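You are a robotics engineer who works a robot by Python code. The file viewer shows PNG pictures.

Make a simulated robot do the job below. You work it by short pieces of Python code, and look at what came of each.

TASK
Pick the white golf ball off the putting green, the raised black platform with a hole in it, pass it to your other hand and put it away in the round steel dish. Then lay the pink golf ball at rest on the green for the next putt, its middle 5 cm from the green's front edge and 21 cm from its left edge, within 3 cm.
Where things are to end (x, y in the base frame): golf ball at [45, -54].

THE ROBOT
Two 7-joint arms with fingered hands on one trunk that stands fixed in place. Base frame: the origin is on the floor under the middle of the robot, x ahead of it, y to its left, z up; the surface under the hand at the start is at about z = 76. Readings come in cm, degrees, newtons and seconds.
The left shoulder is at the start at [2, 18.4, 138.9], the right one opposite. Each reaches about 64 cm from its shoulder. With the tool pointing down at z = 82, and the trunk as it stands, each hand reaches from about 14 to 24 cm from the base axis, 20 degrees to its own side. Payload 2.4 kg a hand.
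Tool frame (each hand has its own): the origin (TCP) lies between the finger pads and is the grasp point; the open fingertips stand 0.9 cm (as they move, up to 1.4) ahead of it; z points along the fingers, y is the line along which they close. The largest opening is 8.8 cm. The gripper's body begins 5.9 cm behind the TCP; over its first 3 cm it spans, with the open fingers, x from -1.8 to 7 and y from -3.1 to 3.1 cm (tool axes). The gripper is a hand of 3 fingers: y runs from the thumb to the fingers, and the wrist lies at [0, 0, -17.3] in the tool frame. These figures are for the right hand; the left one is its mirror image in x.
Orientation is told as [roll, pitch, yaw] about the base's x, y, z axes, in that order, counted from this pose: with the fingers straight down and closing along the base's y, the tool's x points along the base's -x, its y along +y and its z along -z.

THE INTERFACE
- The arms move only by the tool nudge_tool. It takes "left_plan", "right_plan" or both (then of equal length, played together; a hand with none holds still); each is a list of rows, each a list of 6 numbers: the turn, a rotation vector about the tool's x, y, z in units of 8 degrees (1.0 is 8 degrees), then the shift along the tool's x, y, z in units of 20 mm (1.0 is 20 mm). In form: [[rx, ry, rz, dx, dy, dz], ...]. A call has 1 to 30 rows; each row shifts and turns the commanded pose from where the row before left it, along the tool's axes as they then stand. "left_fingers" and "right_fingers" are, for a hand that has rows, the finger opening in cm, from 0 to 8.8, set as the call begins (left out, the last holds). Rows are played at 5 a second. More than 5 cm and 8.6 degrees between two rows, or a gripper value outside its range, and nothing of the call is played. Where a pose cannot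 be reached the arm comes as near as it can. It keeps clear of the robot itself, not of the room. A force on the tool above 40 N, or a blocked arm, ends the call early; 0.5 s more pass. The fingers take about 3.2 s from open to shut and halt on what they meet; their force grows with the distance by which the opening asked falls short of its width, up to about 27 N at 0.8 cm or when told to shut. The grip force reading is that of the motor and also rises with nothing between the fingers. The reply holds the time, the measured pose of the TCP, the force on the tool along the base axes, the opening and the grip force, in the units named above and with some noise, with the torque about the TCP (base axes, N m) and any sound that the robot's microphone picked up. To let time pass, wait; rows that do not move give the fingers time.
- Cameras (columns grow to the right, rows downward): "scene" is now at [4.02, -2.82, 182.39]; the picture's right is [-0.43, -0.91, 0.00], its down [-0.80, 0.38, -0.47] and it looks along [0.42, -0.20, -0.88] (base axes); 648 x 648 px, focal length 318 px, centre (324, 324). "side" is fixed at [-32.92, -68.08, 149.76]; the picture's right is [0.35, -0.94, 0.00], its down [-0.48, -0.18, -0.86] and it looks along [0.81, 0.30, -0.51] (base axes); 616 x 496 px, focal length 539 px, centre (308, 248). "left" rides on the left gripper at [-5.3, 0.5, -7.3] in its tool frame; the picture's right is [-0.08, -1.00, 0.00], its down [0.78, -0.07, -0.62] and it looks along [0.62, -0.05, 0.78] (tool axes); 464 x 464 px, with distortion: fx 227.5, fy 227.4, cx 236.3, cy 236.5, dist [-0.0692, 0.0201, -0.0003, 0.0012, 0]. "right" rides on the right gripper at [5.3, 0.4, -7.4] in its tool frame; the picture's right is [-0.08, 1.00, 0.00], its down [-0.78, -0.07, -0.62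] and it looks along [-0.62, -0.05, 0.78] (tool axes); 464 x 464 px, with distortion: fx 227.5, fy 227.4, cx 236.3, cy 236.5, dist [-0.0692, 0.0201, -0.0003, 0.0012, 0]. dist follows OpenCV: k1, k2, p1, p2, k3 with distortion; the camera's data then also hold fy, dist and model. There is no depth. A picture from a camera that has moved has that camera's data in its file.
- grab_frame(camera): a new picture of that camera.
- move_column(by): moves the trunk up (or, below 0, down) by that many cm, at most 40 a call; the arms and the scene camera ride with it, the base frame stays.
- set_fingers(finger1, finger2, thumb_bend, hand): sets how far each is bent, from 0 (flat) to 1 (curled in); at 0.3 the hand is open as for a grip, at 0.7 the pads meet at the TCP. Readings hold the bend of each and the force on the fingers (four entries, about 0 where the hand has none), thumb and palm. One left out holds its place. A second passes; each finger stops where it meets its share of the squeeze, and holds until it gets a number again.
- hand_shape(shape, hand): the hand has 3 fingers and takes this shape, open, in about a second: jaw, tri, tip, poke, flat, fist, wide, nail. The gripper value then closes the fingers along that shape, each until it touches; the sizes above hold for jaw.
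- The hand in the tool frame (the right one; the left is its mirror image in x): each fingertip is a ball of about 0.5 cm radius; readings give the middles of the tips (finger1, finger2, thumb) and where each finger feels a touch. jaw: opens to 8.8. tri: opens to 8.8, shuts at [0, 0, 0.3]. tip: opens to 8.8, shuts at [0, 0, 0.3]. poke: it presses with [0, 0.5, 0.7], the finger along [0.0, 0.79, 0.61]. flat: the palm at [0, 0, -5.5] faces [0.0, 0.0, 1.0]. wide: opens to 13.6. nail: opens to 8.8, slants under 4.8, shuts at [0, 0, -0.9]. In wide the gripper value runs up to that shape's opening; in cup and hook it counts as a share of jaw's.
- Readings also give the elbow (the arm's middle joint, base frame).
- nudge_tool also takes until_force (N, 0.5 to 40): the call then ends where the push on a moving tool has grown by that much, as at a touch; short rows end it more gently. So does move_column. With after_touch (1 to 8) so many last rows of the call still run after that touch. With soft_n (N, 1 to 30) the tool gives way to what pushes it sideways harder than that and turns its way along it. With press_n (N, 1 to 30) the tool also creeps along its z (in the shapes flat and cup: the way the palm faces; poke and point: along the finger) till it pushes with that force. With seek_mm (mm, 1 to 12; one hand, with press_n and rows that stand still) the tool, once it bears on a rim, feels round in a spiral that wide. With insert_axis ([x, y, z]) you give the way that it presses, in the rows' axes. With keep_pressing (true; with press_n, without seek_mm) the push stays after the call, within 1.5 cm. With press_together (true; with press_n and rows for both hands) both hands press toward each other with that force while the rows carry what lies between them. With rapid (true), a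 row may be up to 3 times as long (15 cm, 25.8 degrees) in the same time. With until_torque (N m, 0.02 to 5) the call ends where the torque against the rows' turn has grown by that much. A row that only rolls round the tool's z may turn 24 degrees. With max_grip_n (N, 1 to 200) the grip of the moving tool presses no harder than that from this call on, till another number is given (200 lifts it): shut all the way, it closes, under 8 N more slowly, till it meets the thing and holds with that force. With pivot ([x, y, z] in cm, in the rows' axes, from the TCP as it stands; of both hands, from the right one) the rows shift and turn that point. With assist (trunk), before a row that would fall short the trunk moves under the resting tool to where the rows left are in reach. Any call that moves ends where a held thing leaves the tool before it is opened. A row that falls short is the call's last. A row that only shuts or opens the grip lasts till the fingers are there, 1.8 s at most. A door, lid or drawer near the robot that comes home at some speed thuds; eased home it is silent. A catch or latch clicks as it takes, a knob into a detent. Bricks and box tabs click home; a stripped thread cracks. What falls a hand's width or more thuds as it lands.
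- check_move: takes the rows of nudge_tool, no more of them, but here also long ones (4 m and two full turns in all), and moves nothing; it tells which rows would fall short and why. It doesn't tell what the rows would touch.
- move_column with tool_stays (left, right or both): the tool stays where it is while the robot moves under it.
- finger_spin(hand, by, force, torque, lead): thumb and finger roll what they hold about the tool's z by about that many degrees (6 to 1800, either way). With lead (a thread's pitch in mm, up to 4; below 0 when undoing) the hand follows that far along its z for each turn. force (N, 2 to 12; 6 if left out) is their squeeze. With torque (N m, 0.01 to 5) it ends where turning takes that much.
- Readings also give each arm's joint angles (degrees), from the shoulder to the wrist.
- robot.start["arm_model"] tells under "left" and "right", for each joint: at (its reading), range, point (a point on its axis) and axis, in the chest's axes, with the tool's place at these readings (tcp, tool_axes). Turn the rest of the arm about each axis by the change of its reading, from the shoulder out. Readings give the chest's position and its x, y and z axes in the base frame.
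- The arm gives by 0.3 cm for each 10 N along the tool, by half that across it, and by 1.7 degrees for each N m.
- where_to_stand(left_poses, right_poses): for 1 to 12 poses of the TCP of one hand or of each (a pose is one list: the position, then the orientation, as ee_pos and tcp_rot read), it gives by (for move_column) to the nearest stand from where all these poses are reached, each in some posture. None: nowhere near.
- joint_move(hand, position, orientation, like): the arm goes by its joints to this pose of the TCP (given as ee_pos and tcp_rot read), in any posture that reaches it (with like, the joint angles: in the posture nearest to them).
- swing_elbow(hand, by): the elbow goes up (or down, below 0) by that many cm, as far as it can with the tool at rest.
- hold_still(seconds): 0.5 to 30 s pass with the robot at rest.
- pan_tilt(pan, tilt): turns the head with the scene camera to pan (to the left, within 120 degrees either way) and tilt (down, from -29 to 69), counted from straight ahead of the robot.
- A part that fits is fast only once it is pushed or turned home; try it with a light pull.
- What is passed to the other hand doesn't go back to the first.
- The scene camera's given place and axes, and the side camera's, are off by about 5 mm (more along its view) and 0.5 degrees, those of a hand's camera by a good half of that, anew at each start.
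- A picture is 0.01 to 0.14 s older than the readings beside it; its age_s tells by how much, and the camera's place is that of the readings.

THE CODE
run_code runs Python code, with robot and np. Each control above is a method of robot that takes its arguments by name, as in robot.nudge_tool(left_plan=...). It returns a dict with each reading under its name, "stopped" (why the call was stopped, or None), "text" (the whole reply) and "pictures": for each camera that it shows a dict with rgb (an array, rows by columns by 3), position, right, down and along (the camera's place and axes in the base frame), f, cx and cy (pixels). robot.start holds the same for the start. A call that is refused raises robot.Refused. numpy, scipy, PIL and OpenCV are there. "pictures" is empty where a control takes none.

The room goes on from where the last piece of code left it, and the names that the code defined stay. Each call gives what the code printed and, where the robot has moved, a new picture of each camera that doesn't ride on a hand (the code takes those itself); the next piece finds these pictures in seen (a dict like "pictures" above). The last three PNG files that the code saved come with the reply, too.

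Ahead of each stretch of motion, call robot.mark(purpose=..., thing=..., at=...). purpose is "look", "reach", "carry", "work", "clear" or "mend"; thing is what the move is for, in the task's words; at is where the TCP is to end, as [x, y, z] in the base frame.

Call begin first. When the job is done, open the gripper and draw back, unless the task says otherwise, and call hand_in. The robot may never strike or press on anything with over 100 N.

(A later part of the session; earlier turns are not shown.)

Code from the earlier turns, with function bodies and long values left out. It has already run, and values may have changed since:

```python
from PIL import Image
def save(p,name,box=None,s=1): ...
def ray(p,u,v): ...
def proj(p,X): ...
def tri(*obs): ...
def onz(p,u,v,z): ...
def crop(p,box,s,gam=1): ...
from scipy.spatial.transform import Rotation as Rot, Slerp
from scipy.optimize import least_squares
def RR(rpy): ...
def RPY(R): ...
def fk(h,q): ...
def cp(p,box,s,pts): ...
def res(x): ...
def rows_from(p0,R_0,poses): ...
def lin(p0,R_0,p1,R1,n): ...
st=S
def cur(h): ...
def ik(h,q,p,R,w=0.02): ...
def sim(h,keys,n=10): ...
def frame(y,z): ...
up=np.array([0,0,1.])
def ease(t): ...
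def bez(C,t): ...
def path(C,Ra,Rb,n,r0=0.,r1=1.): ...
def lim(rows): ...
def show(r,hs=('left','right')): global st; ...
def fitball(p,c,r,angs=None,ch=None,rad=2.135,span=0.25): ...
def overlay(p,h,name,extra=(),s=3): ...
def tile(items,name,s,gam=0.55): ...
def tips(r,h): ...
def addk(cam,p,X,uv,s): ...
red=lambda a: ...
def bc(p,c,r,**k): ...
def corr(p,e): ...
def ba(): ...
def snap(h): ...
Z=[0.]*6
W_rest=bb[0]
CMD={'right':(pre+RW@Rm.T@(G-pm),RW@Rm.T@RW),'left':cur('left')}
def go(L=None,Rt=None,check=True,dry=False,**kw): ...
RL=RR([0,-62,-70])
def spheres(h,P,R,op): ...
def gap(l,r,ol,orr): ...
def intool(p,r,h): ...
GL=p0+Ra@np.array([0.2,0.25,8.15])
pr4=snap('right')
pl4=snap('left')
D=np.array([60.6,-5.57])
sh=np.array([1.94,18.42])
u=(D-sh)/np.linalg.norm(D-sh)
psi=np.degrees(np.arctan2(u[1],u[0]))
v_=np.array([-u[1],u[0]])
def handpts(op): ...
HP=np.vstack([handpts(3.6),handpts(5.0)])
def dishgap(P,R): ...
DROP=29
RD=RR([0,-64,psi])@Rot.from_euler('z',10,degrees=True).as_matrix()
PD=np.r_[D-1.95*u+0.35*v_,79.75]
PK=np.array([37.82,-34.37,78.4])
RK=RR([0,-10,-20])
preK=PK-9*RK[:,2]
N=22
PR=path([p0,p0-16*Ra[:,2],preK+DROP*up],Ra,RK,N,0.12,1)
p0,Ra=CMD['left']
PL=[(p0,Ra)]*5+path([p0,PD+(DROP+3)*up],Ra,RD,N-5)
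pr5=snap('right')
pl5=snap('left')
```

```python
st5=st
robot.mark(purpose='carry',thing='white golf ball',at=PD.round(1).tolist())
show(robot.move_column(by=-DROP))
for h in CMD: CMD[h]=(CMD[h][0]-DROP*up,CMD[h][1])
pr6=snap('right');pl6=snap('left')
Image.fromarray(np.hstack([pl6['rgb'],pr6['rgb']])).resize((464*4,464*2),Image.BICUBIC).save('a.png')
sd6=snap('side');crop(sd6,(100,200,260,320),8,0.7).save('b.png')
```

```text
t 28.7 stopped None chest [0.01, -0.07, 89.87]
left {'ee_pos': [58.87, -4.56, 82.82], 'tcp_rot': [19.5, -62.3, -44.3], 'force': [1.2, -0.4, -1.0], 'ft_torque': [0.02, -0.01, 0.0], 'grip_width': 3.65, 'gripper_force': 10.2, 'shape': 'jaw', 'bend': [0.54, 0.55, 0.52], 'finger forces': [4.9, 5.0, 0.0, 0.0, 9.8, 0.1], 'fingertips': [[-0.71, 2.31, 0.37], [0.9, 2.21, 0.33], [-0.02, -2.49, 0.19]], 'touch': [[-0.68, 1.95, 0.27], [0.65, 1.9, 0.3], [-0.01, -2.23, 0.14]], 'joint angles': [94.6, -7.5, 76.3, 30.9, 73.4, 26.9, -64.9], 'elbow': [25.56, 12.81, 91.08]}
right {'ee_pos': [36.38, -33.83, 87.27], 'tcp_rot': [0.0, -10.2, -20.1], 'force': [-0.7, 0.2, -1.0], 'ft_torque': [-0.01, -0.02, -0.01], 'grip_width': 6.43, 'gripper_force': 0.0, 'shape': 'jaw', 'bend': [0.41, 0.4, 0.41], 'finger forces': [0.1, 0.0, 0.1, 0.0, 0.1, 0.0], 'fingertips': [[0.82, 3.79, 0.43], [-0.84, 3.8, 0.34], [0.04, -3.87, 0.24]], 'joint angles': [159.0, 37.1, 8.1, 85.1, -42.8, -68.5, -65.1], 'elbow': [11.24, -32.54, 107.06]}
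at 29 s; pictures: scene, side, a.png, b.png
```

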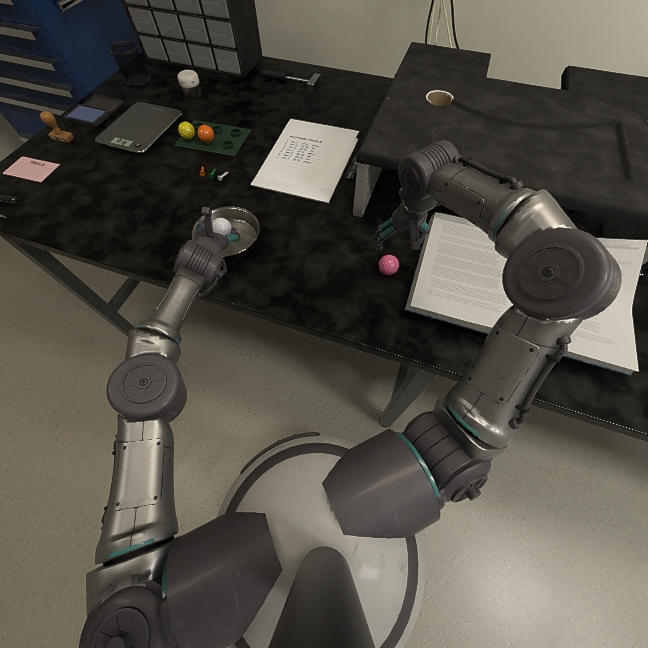

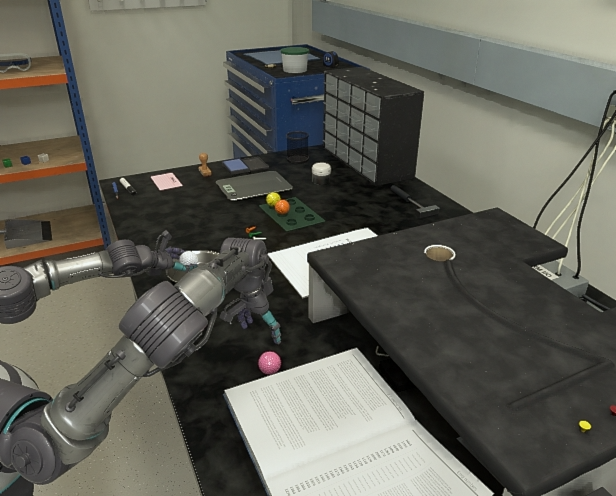

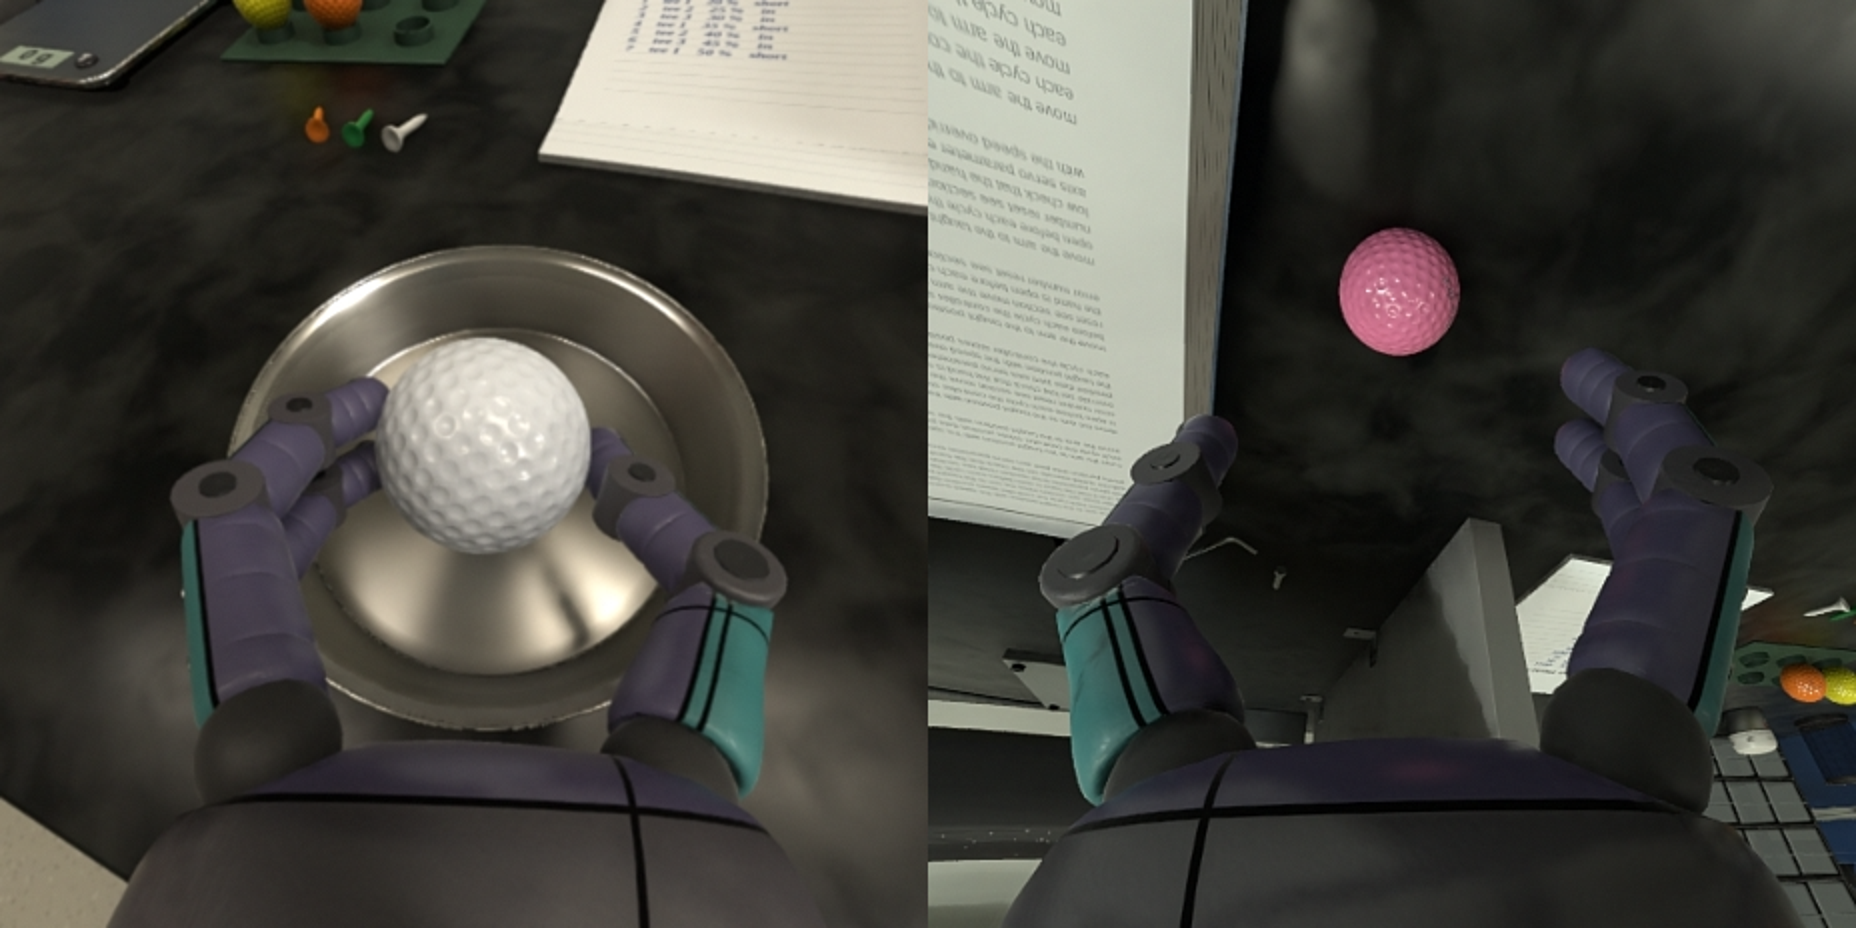

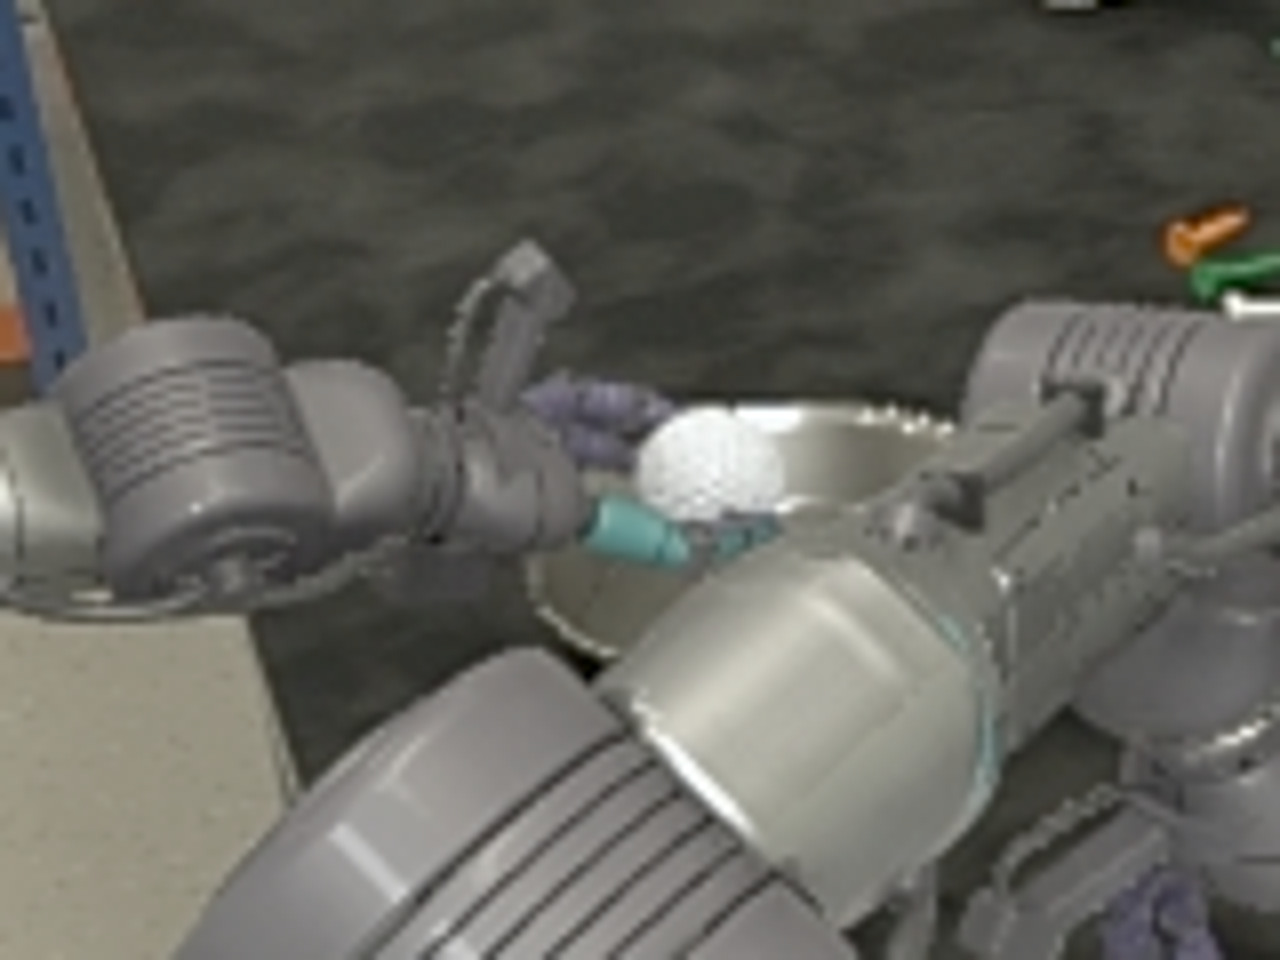

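```python
st6=st
rim=cp(pl6,(0,0),2,[(232,440),(275,348),(360,276),(490,246),(620,275),(720,350),(766,460),(762,525),(595,708),(480,729),(380,710),(335,688)])+\
    cp(pl5,(0,0),2,[(417,608),(440,667),(505,698),(568,672),(594,610),(575,555),(432,560)])
f=least_squares(res,[59,-6,80,7]);print('rim',f.x.round(2),np.round(f.fun,1))
rim=cp(pl6,(0,0),2,[(368,372),(420,342),(490,328),(570,343),(640,390),(682,470),(640,612),(570,660),(490,674),(400,655),(340,607),(318,565)])+\
    cp(pl5,(0,0),2,[(434,610),(458,662),(505,682),(552,664),(575,612),(555,563),(450,566)])
f=least_squares(res,[59,-6,78,6]);print('floor',f.x.round(2),np.round(f.fun,1))
P,R=cur('left');x=fitball(pl5,(242,222),54,angs=np.r_[np.arange(120,160,4),np.arange(205,300,4),np.arange(25,50,4)],span=.1);Pp=np.array(st5['left_ee_pos']);print(x[:4],x[0]-Pp,R.T@(x[0]-Pp))
k=bc(pr6,(236,146),31);P,R=cur('right');print(k[:4],R.T@(k[0]-P),intool(pr6,st,'right')['position'])
k5=bc(pr5,(234,61),15);print(k5[:4])
print([onz(pr6,a,b_,81.6) for a,b_ in((132.5,10),(128,200))],[onz(pr6,a,b_,76.6) for a,b_ in((159,10),(143.5,200))])
```

```text
rim [60.97 -5.4  79.83  7.55] [-0.1  0.   0.2 -0.1 -0.2 -0.   0.1  0.1  0.1  0.1  0.1  0.1  0.  -0.2
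 -0.2 -0.2  0.   0.1  0. ]
floor [61.11 -5.42 76.63  6.5 ] [ 0.  -0.  -0.  -0.1  0.   0.2  0.2  0.2  0.1  0.1  0.1 -0.   0.1 -0.2
 -0.2 -0.2 -0.1 -0.   0.1]
(array([ 59.02,  -4.63, 111.69]), array([241.16, 223.6 ]), 0.15, 41) [ 0.15  0.05 -0.17] [0.11684694 0.08469925 0.18185937]
(array([ 37.78, -34.57,  78.24]), array([235.74, 147.13]), 0.16, 60) [ 0.0548328  -0.21380617  9.1651394 ] [ 5.01624065  0.28069403 -7.42143996]
(array([ 37.82, -34.41,  77.96]), array([233.97,  61.64]), 0.11, 60)
[array([ 29.36, -35.1 ,  81.6 ]), array([ 36.45, -42.13,  81.6 ])] [array([ 29.47, -35.31,  76.6 ]), array([ 39.54, -45.19,  76.6 ])]
at 29 s; pictures: none, as the robot has not moved
```

```python
p0,Ra=CMD['left'];tgt=np.r_[PD[:2]+0.17*u+0.15*v_,78.8]
zs=[82.4,81.9,81.4,80.9,80.5,80.2,79.95,79.75,79.55,79.4,79.25,79.1,78.95,78.8]
PL=[(np.r_[p0[:2]+(tgt[:2]-p0[:2])*min(1,(i+1)/5),z],Ra) for i,z in enumerate(zs)]
robot.mark(purpose='carry',thing='white golf ball',at=tgt.round(1).tolist())
r=go(L=PL,until_force=1.5);print(r['text'][:400])
pl7=snap('left');save(pl7,'a.png',None,2)
```

```text
left max step (np.float64(0.0), np.float64(0.5))
t 31.4 stopped stopped in row 11 (left hand): the force on the tool changed by as much as was asked; the commanded pose now lies on the row's line, as far along as the tool got chest [0.01, -0.07, 89.86]
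left {'ee_pos': [59.01, -4.68, 79.61], 'tcp_rot': [19.4, -62.3, -44.2], 'force': [-0.3, 0.2, 0.3], 'ft_torque': [0.0, 0.03, 0.02], 'grip_width': 3.68, 'gripper_force': 10.1, 'shape': 'jaw', 'bend': [0.56, 0.56, 0.52], 'finger forces': [5.0, 5.2, 0.0, 0.0, 9.9, 0.1], 'fingertips': [[-0.81, 2.13, 0.26], [0.73, 2.11, 0.29], [0.06, -2.66, 0.26]], 'touch': [[-0.71, 1.89, 0.27], [0.66, 1.74, 0.33], [0.01, -2.31, 0.32]], 'joint angles': [89.9, -9.7, 75.3, 26.1, 72.9, 23.0, -66.1], 'elbow': [25.15, 12.09, 88.8]}
time: 31.4
left_ee_pos: [59.01, -4.68, 79.61]
left_tcp_rot: [19.4, -62.3, -44.2]
left_force: [-0.3, 0.2, 0.3]
left_ft_torque: [0.0, 0.03, 0.02]
left_grip_width: 3.68
left_gripper_force: 10.1
left_shape: jaw
left_bend: [0.56, 0.56, 0.52]
left_finger forces: [5.0, 5.2, 0.0, 0.0, 9.9, 0.1]
left_fingertips: [[-0.81, 2.13, 0.26], [0.73, 2.11, 0.29], [0.06, -2.66, 0.26]]
left_touch: [[-0.71, 1.89, 0.27]
at 31 s; pictures: scene, side, a.png
```

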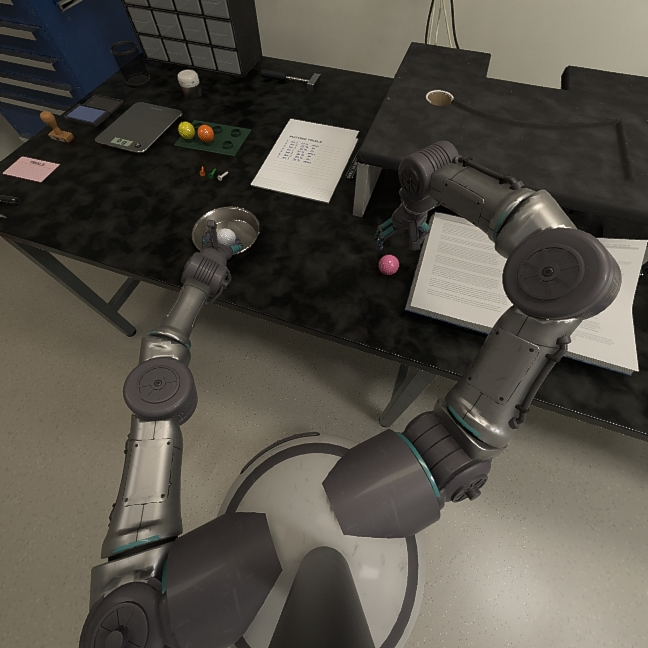

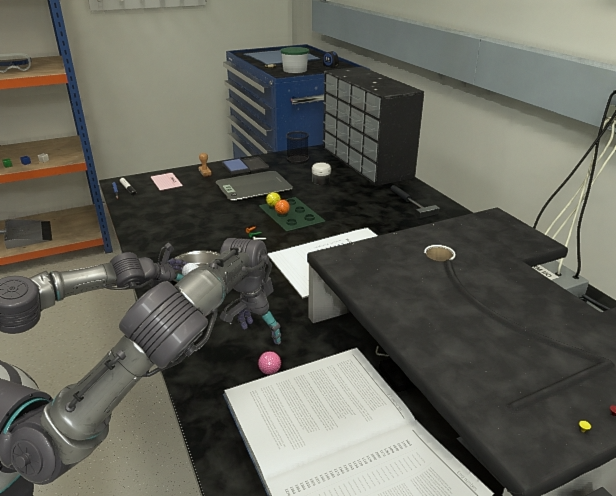

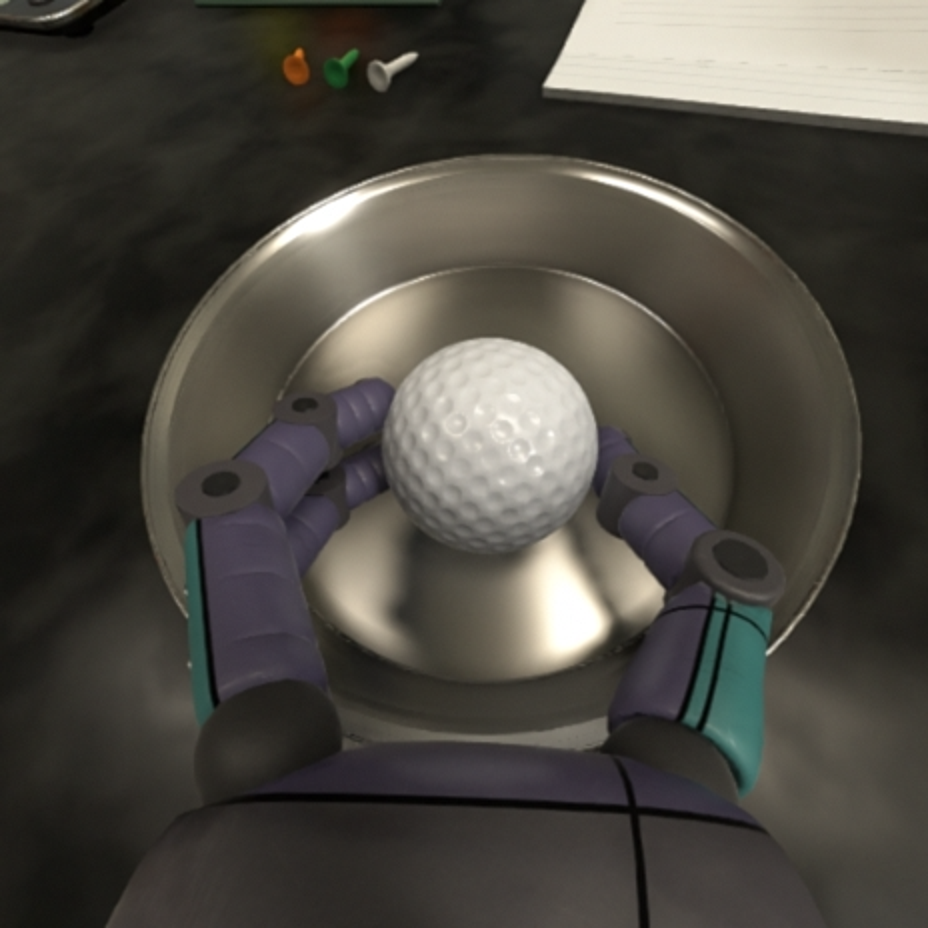

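```python
robot.mark(purpose='clear',thing='white golf ball',at=[float(x) for x in st['left_ee_pos']])
r=robot.nudge_tool(left_plan=[Z],left_fingers=5.0);show(r,('left',));print([l for l in r['text'].splitlines() if 'sound' in l or 'hear' in l])
pl8=snap('left');save(pl8,'a.png',None,2)
```

```text
t 32.8 stopped None chest [0.02, -0.07, 89.86]
left {'ee_pos': [59.05, -4.64, 79.61], 'tcp_rot': [19.4, -62.2, -44.1], 'force': [1.5, 0.4, 0.5], 'mean force': [0.79, -0.04, -0.1], 'ft_torque': [0.01, -0.01, -0.01], 'grip_width': 5.07, 'gripper_force': 0.0, 'shape': 'jaw', 'bend': [0.48, 0.48, 0.46], 'finger forces': [0.0, 0.1, 0.1, 0.0, 1.5, 0.0], 'fingertips': [[-0.79, 3.02, 0.28], [0.8, 3.0, 0.32], [0.01, -3.45, 0.33]], 'touch': [None, None, [0.48, -4.31, -3.78]], 'joint angles': [89.9, -9.8, 75.4, 25.8, 73.2, 22.9, -66.5], 'elbow': [25.15, 12.09, 88.8]}
[]
at 33 s; pictures: scene, side, a.png
```

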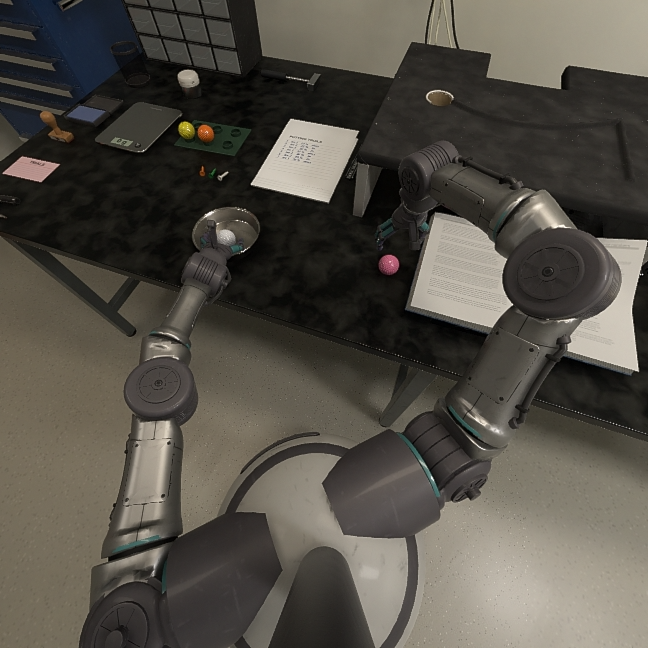

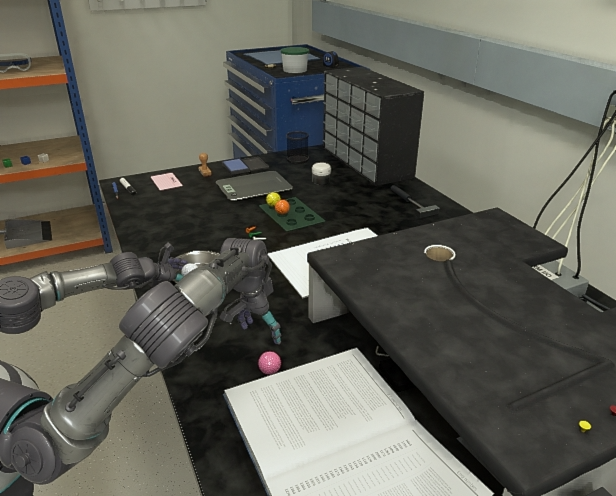

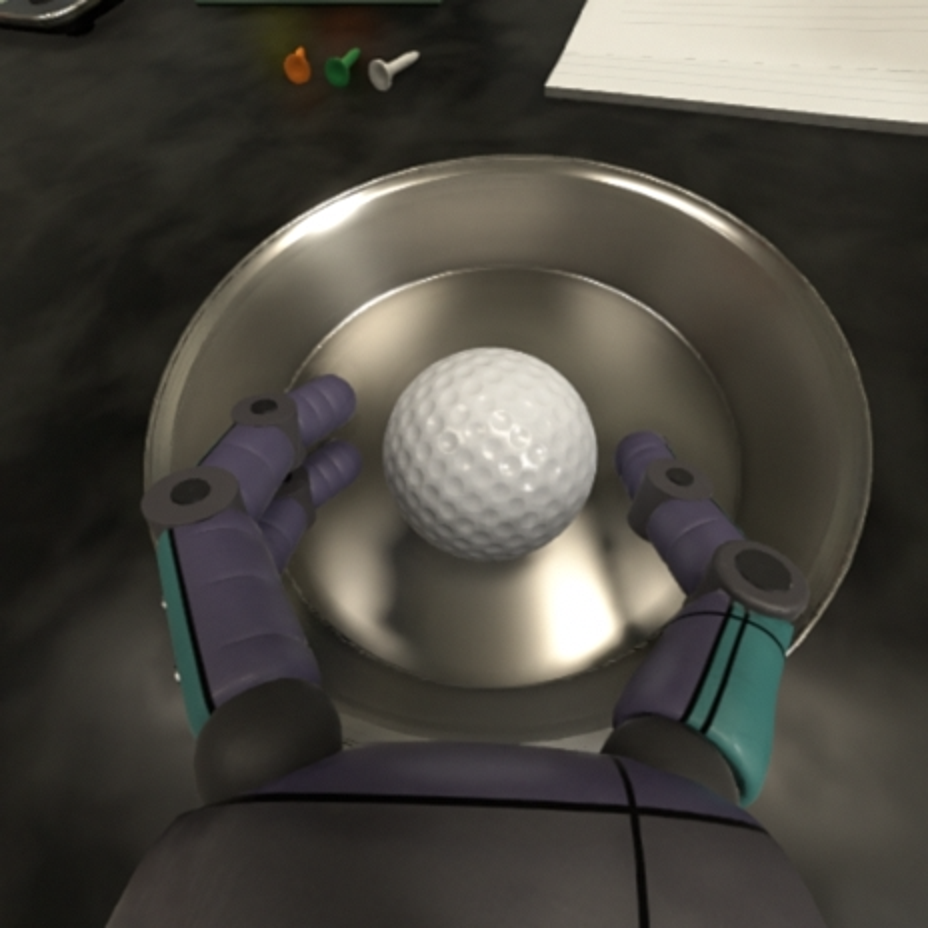

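```python
CMD['left']=cur('left')
N=10
p0,Ra=CMD['left'];endL=p0+np.r_[-9*u,9];PL=path([p0,p0+[0,0,7],endL],Ra,Ra,N)
p0,Ra=CMD['right'];GK=p0+Ra@np.array([0,0.05,9.15]);PR=path([p0,GK],Ra,Ra,N)
robot.mark(purpose='reach',thing='pink golf ball',at=GK.round(1).tolist())
go(L=PL,Rt=PR)
pr9=snap('right');k=bc(pr9,(233,222),54,span=.2);P,R=cur('right');kt=R.T@(k[0]-P);print(k[:4],kt)
if st['stopped'] is None and np.abs(kt).max()<0.6:
    show(robot.nudge_tool(right_plan=[Z],right_fingers=0,max_grip_n=10),('right',))
pr10=snap('right');pl10=snap('left')
Image.fromarray(np.hstack([pl10['rgb'],pr10['rgb']])).resize((464*4,464*2),Image.BICUBIC).save('a.png')
```

```text
left max step (np.float64(0.0), np.float64(2.02))
right max step (np.float64(0.0), np.float64(1.38))
t 35.6 stopped None chest [0.01, -0.07, 89.86]
left {'ee_pos': [50.69, -1.13, 88.69], 'tcp_rot': [19.6, -62.3, -44.3], 'force': [-0.5, 0.0, 0.1], 'ft_torque': [-0.02, -0.02, -0.01], 'grip_width': 4.94, 'gripper_force': 0.1, 'shape': 'jaw', 'bend': [0.48, 0.48, 0.46], 'finger forces': [0.1, 0.0, 0.0, 0.0, 0.0, 0.0], 'fingertips': [[-0.79, 3.02, 0.28], [0.8, 3.0, 0.32], [-0.01, -3.08, 0.24]], 'joint angles': [112.2, 17.7, 73.0, 85.3, 52.6, 42.8, -28.2], 'elbow': [24.09, 23.18, 98.05]}
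right {'ee_pos': [37.84, -34.38, 78.2], 'tcp_rot': [-0.1, -10.3, -20.1], 'force': [-0.3, 0.5, 0.1], 'ft_torque': [-0.01, -0.01, -0.01], 'grip_width': 6.43, 'gripper_force': 0.1, 'shape': 'jaw', 'bend': [0.41, 0.4, 0.41], 'finger forces': [0.1, 0.1, 0.1, 0.0, 0.1, 0.0], 'fingertips': [[0.82, 3.79, 0.43], [-0.84, 3.8, 0.34], [0.04, -3.87, 0.24]], 'joint angles': [146.6, 38.9, 6.2, 88.8, -46.7, -52.2, -62.4], 'elbow': [14.59, -33.23, 104.32]}
(array([ 37.86, -34.56,  78.13]), array([233.78, 220.11]), 0.15, 56) [-0.06682495 -0.16201815  0.08357358]
t 37.9 stopped None chest [0.01, -0.07, 89.86]
right {'ee_pos': [37.85, -34.37, 78.21], 'tcp_rot': [-0.1, -10.3, -20.1], 'force': [0.1, 0.5, -0.6], 'mean force': [-0.14, -0.03, -0.2], 'ft_torque': [0.01, 0.05, -0.01], 'grip_width': 3.67, 'gripper_force': 9.3, 'shape': 'jaw', 'bend': [0.55, 0.55, 0.51], 'finger forces': [4.0, 4.5, 0.0, 0.0, 8.3, 0.1], 'fingertips': [[0.81, 2.05, 0.3], [-0.73, 2.24, 0.31], [0.06, -2.6, 0.29]], 'touch': [[0.64, 1.8, 0.3], [-0.72, 1.87, 0.25], [-0.01, -2.25, 0.24]], 'joint angles': [146.5, 38.9, 6.2, 88.8, -46.6, -52.3, -62.4], 'elbow': [14.59, -33.23, 104.32]}
at 38 s; pictures: scene, side, a.png
```

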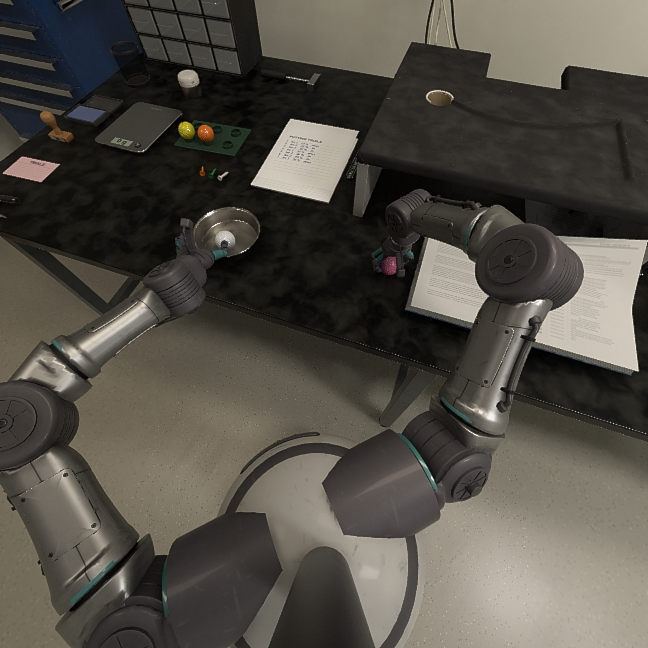

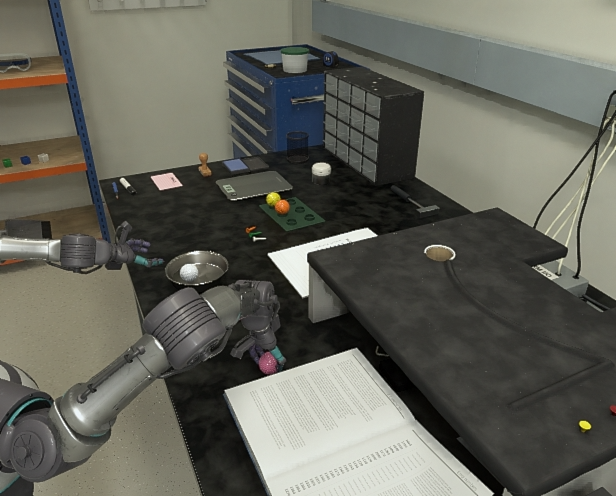

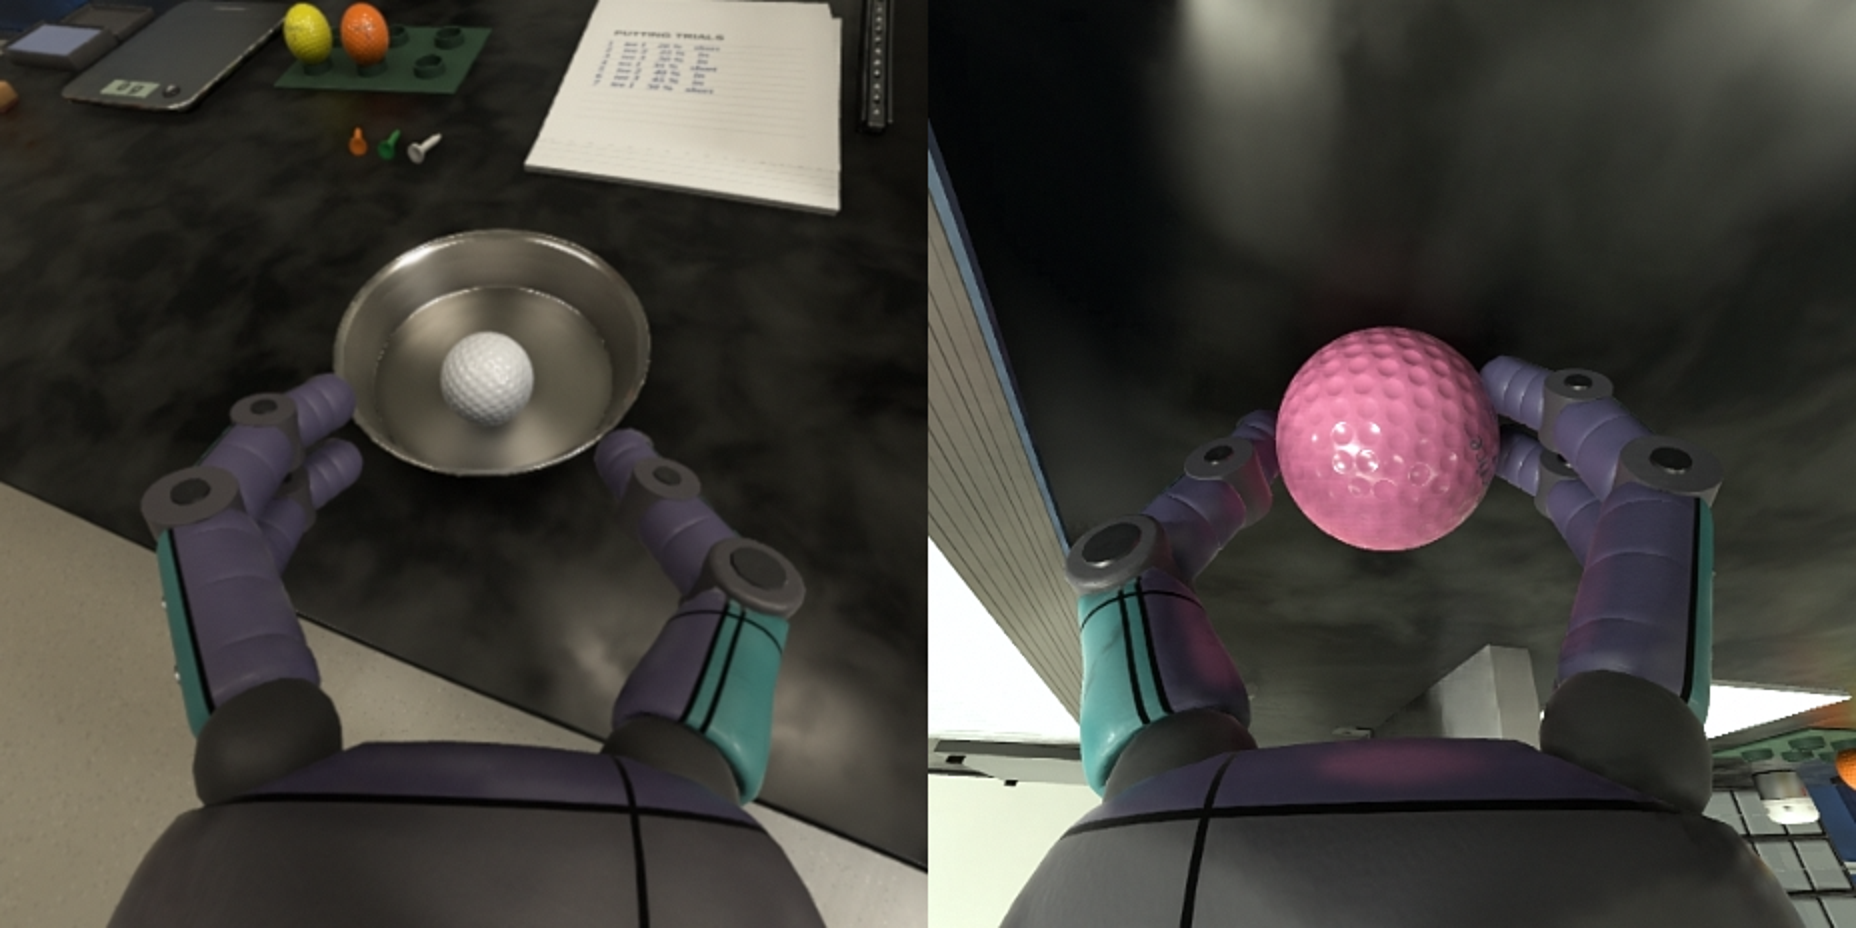

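```python
st10=st
f1,f2=onz(pr5,2,117.5,91.1),onz(pr5,240,183.5,91.1)
l1,l2=onz(pr5,275,202,92.9),onz(pr5,205,315,92.9)
e1=(f1-f2)[:2];e1/=np.linalg.norm(e1);e2=(l2-l1)[:2];e2/=np.linalg.norm(e2)
t=np.linalg.solve(np.c_[e1,-e2],(l1-f2)[:2]);FL=f2[:2]+t[0]*e1
print(FL,e1,e2,'spot',FL+21*e1+5*e2)
T=np.r_[(FL+21*e1+5*e2+np.array([45,-54]))/2,95.0];print(T)
assert np.linalg.norm(T[:2]-[45,-54])<0.8
RT=RR([0,-42,-40])
TP=T-RT@np.array([0,-0.25,0.05])
robot.mark(purpose='carry',thing='pink golf ball',at=TP.round(1).tolist())
show(robot.move_column(by=21),('right',))
for h in CMD: CMD[h]=(CMD[h][0]+21*up,CMD[h][1])
p0,Ra=CMD['right']
go(Rt=path([p0,TP+[-.5,1,5],TP+[0,0,1.5]],Ra,RT,13,0,.9))
pr11=snap('right');save(pr11,'a.png',None,2)
```

```text
[ 55.80771134 -35.21232209] [-0.70003918 -0.71410443] [ 0.71270578 -0.7014631 ] spot [ 44.67041737 -53.71583066]
[ 44.83520869 -53.85791533  95.        ]
t 41.1 stopped None chest [0.06, 0.02, 110.85]
right {'ee_pos': [37.67, -34.41, 99.2], 'tcp_rot': [0.0, -10.2, -20.1], 'force': [0.2, -0.8, 0.4], 'ft_torque': [0.05, 0.0, -0.03], 'grip_width': 3.42, 'gripper_force': 7.0, 'shape': 'jaw', 'bend': [0.57, 0.55, 0.53], 'finger forces': [2.7, 4.4, 0.1, 0.1, 7.1, 0.0], 'fingertips': [[0.79, 1.97, 0.31], [-0.85, 2.1, 0.31], [-0.02, -2.49, 0.31]], 'touch': [[0.52, 1.68, 0.15], [-0.73, 1.86, 0.27], [-0.07, -2.16, 0.0]], 'joint angles': [146.5, 39.4, 6.7, 89.1, -47.5, -52.5, -61.7], 'elbow': [14.41, -33.31, 125.35]}
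right max step (np.float64(4.9), np.float64(3.05))
t 44.0 stopped None chest [0.06, 0.01, 110.86]
right {'ee_pos': [45.02, -53.62, 96.6], 'tcp_rot': [0.1, -42.2, -40.2], 'force': [-0.9, -0.8, -0.7], 'ft_torque': [0.0, 0.01, 0.0], 'grip_width': 3.42, 'gripper_force': 7.0, 'shape': 'jaw', 'bend': [0.57, 0.55, 0.53], 'finger forces': [2.9, 4.4, 0.0, 0.0, 7.0, 0.1], 'fingertips': [[0.79, 1.97, 0.31], [-0.85, 2.1, 0.31], [-0.02, -2.49, 0.31]], 'touch': [[0.67, 1.66, 0.17], [-0.68, 1.89, 0.12], [0.0, -2.22, 0.09]], 'joint angles': [119.1, 45.8, 5.1, 50.1, -49.1, -24.6, -61.0], 'elbow': [18.15, -35.22, 116.84]}
at 44 s; pictures: scene, side, a.png
```

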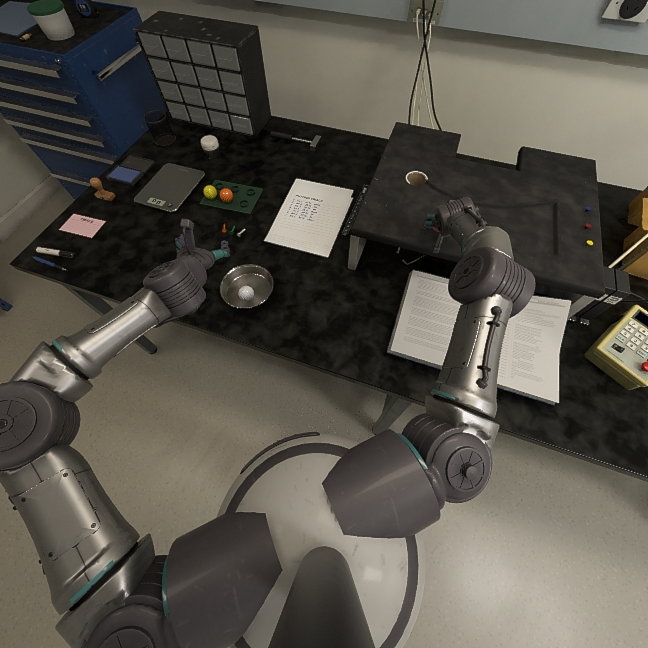

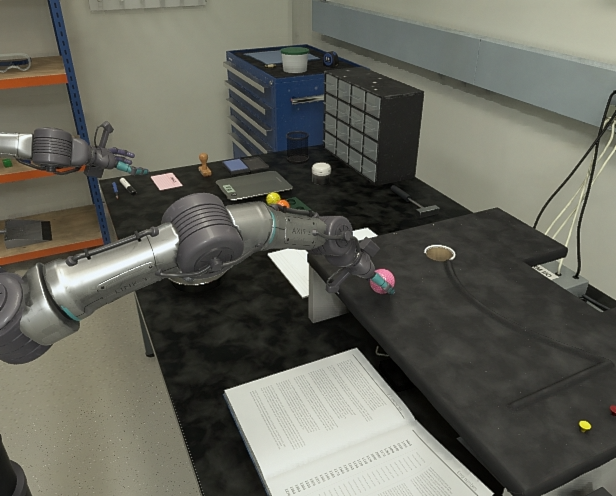

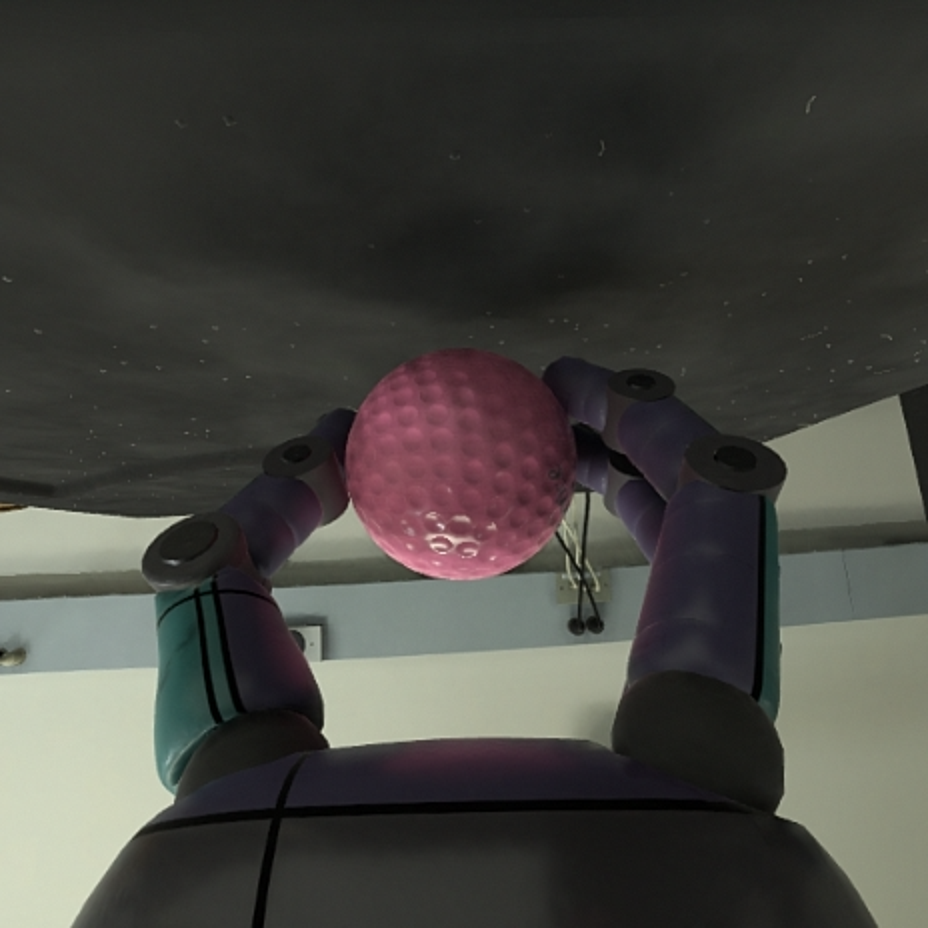

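```python
st11=st
chp=lambda a:a[...,0]-a[...,1]
k=fitball(pr11,(231,232),57.5,ch=chp,span=.1);P,R=cur('right');print(k[:4],R.T@(k[0]-P),W_rest)
dz=k[0][2]-W_rest[2];print(dz)
p0,Ra=CMD['right'];dxy=np.r_[(T-k[0])[:2],0];print(dxy)
steps=[0.3,0.7,1.1,dz-0.6,dz-0.4,dz-0.25,dz-0.15,dz-0.05,dz+0.03,dz+0.1]
PR=[(p0+dxy*min(1,(i+1)/4)-s*up,Ra) for i,s in enumerate(steps)]
robot.mark(purpose='carry',thing='pink golf ball',at=PR[-1][0].round(1).tolist())
r=go(Rt=PR+[PR[-1]]*2,until_force=1.2)
pr12=snap('right');save(pr12,'a.png',None,2)
k=fitball(pr12,(231,232),57.5,ch=chp,span=.15);P,R=cur('right');print(k[:4],R.T@(k[0]-P))
```

```text
(array([ 44.63, -53.71,  97.09]), array([230.9 , 232.38]), 0.17, 55) [-0.1515061  -0.31955499 -0.52462416] [ 40.53 -54.08  95.02]
2.0700000000000074
[ 0.20520869 -0.14791533  0.        ]
right max step (np.float64(0.0), np.float64(0.4))
t 46.9 stopped stopped in row 12 (right hand): the force on the tool changed by as much as was asked; the commanded pose now lies on the row's line, as far along as the tool got chest [0.06, 0.02, 110.86]
right {'ee_pos': [45.13, -53.84, 94.41], 'tcp_rot': [0.1, -42.2, -40.2], 'force': [-0.4, -0.1, 1.2], 'mean force': [0.32, -0.23, 1.26], 'ft_torque': [-0.01, 0.0, -0.02], 'grip_width': 3.41, 'gripper_force': 7.0, 'shape': 'jaw', 'bend': [0.57, 0.55, 0.53], 'finger forces': [2.4, 4.2, 0.0, 0.0, 6.6, 0.0], 'fingertips': [[0.79, 1.97, 0.31], [-0.85, 2.1, 0.31], [-0.02, -2.49, 0.31]], 'touch': [[0.54, 1.69, 0.19], [-0.65, 1.87, 0.2], [-0.05, -2.22, 0.1]], 'joint angles': [112.9, 46.1, 8.1, 46.5, -47.5, -23.2, -62.4], 'elbow': [18.4, -35.41, 115.3]}
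(array([ 44.81, -53.84,  94.87]), array([230.96, 233.09]), 0.2, 51) [-0.12792792 -0.20566484 -0.50530824]
at 47 s; pictures: scene, side, a.png
```

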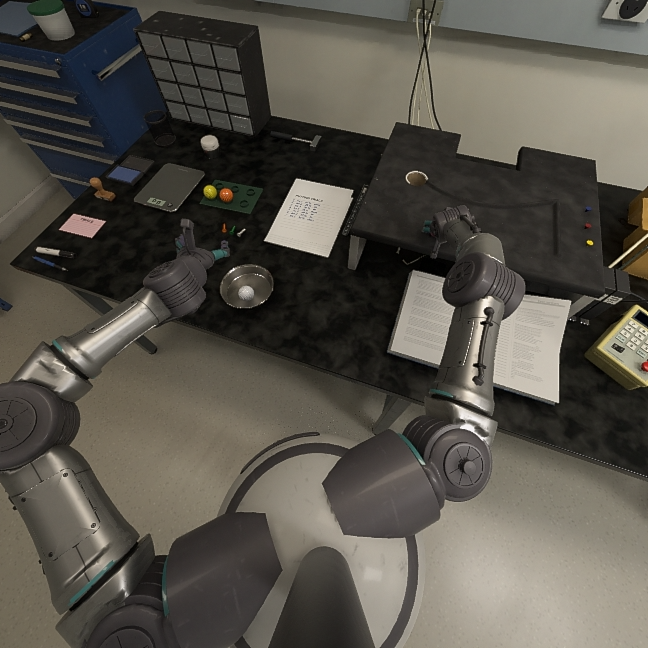

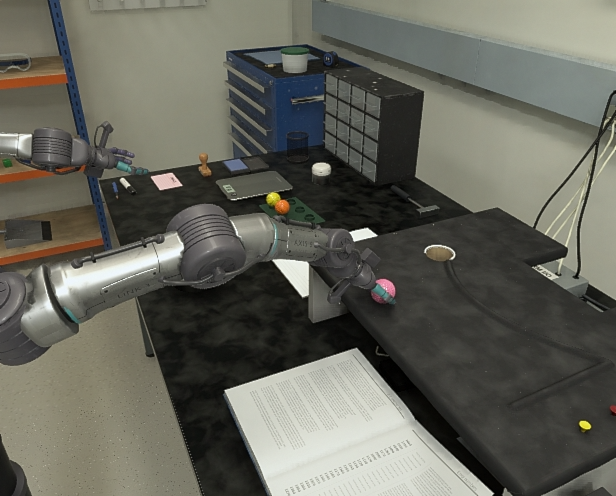

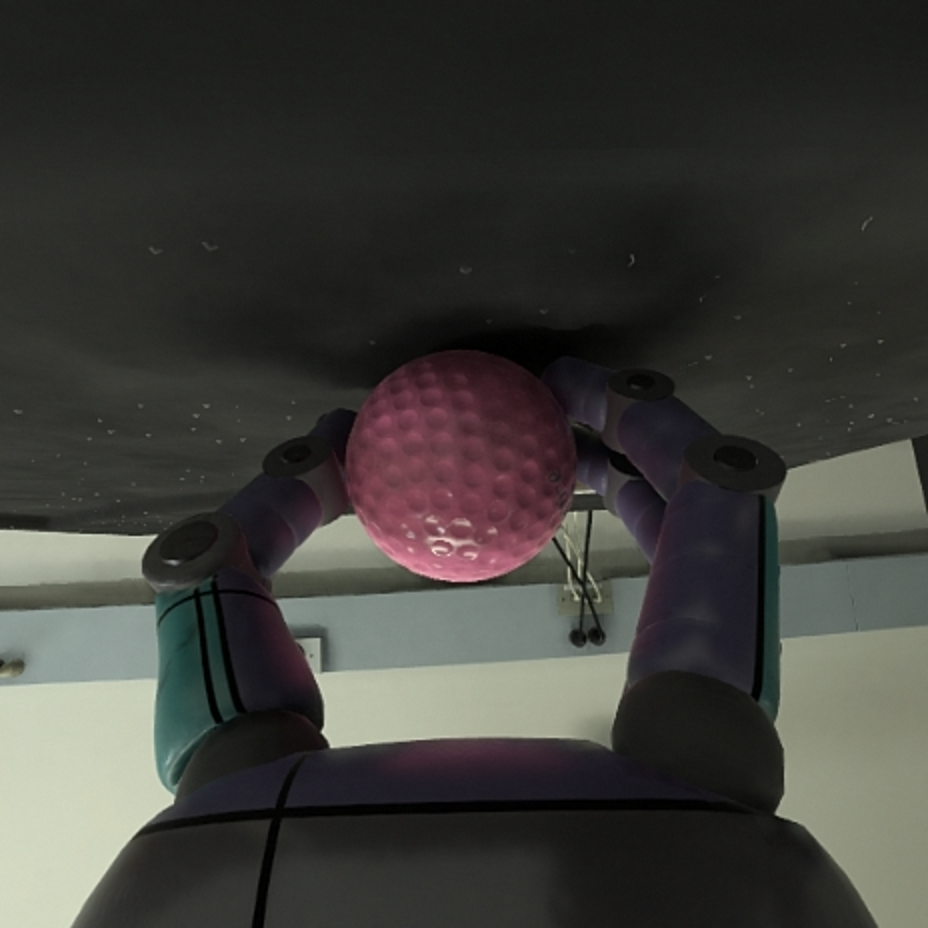

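```python
robot.mark(purpose='clear',thing='pink golf ball',at=[float(x) for x in st['right_ee_pos']])
show(robot.nudge_tool(right_plan=[Z],right_fingers=5.6),('right',))
for i in range(2):
    pr13=snap('right');k=fitball(pr13,(231,232),57.5,ch=chp,span=.3);P,R=cur('right');print(k[:4],R.T@(k[0]-P))
save(pr13,'a.png',None,2)
```

```text
t 48.5 stopped None chest [0.06, 0.02, 110.86]
right {'ee_pos': [45.14, -53.85, 94.38], 'tcp_rot': [0.1, -42.2, -40.2], 'force': [-0.1, -0.3, 0.3], 'mean force': [-0.03, -0.01, 0.08], 'ft_torque': [0.0, 0.0, 0.01], 'grip_width': 5.48, 'gripper_force': 0.1, 'shape': 'jaw', 'bend': [0.45, 0.45, 0.45], 'finger forces': [0.0, 0.0, 0.0, 0.0, 0.1, 0.0], 'fingertips': [[0.84, 3.23, 0.42], [-0.76, 3.24, 0.32], [0.03, -3.44, 0.33]], 'joint angles': [112.9, 46.1, 8.2, 46.5, -47.4, -23.1, -62.4], 'elbow': [18.4, -35.41, 115.3]}
(array([ 44.77, -53.8 ,  94.88]), array([231.03, 233.75]), 0.26, 54) [-0.10259766 -0.19961361 -0.58226122]
(array([ 44.78, -53.81,  94.88]), array([230.97, 233.83]), 0.22, 55) [-0.11303747 -0.20081351 -0.57279705]
at 48 s; pictures: scene, side, a.png
```

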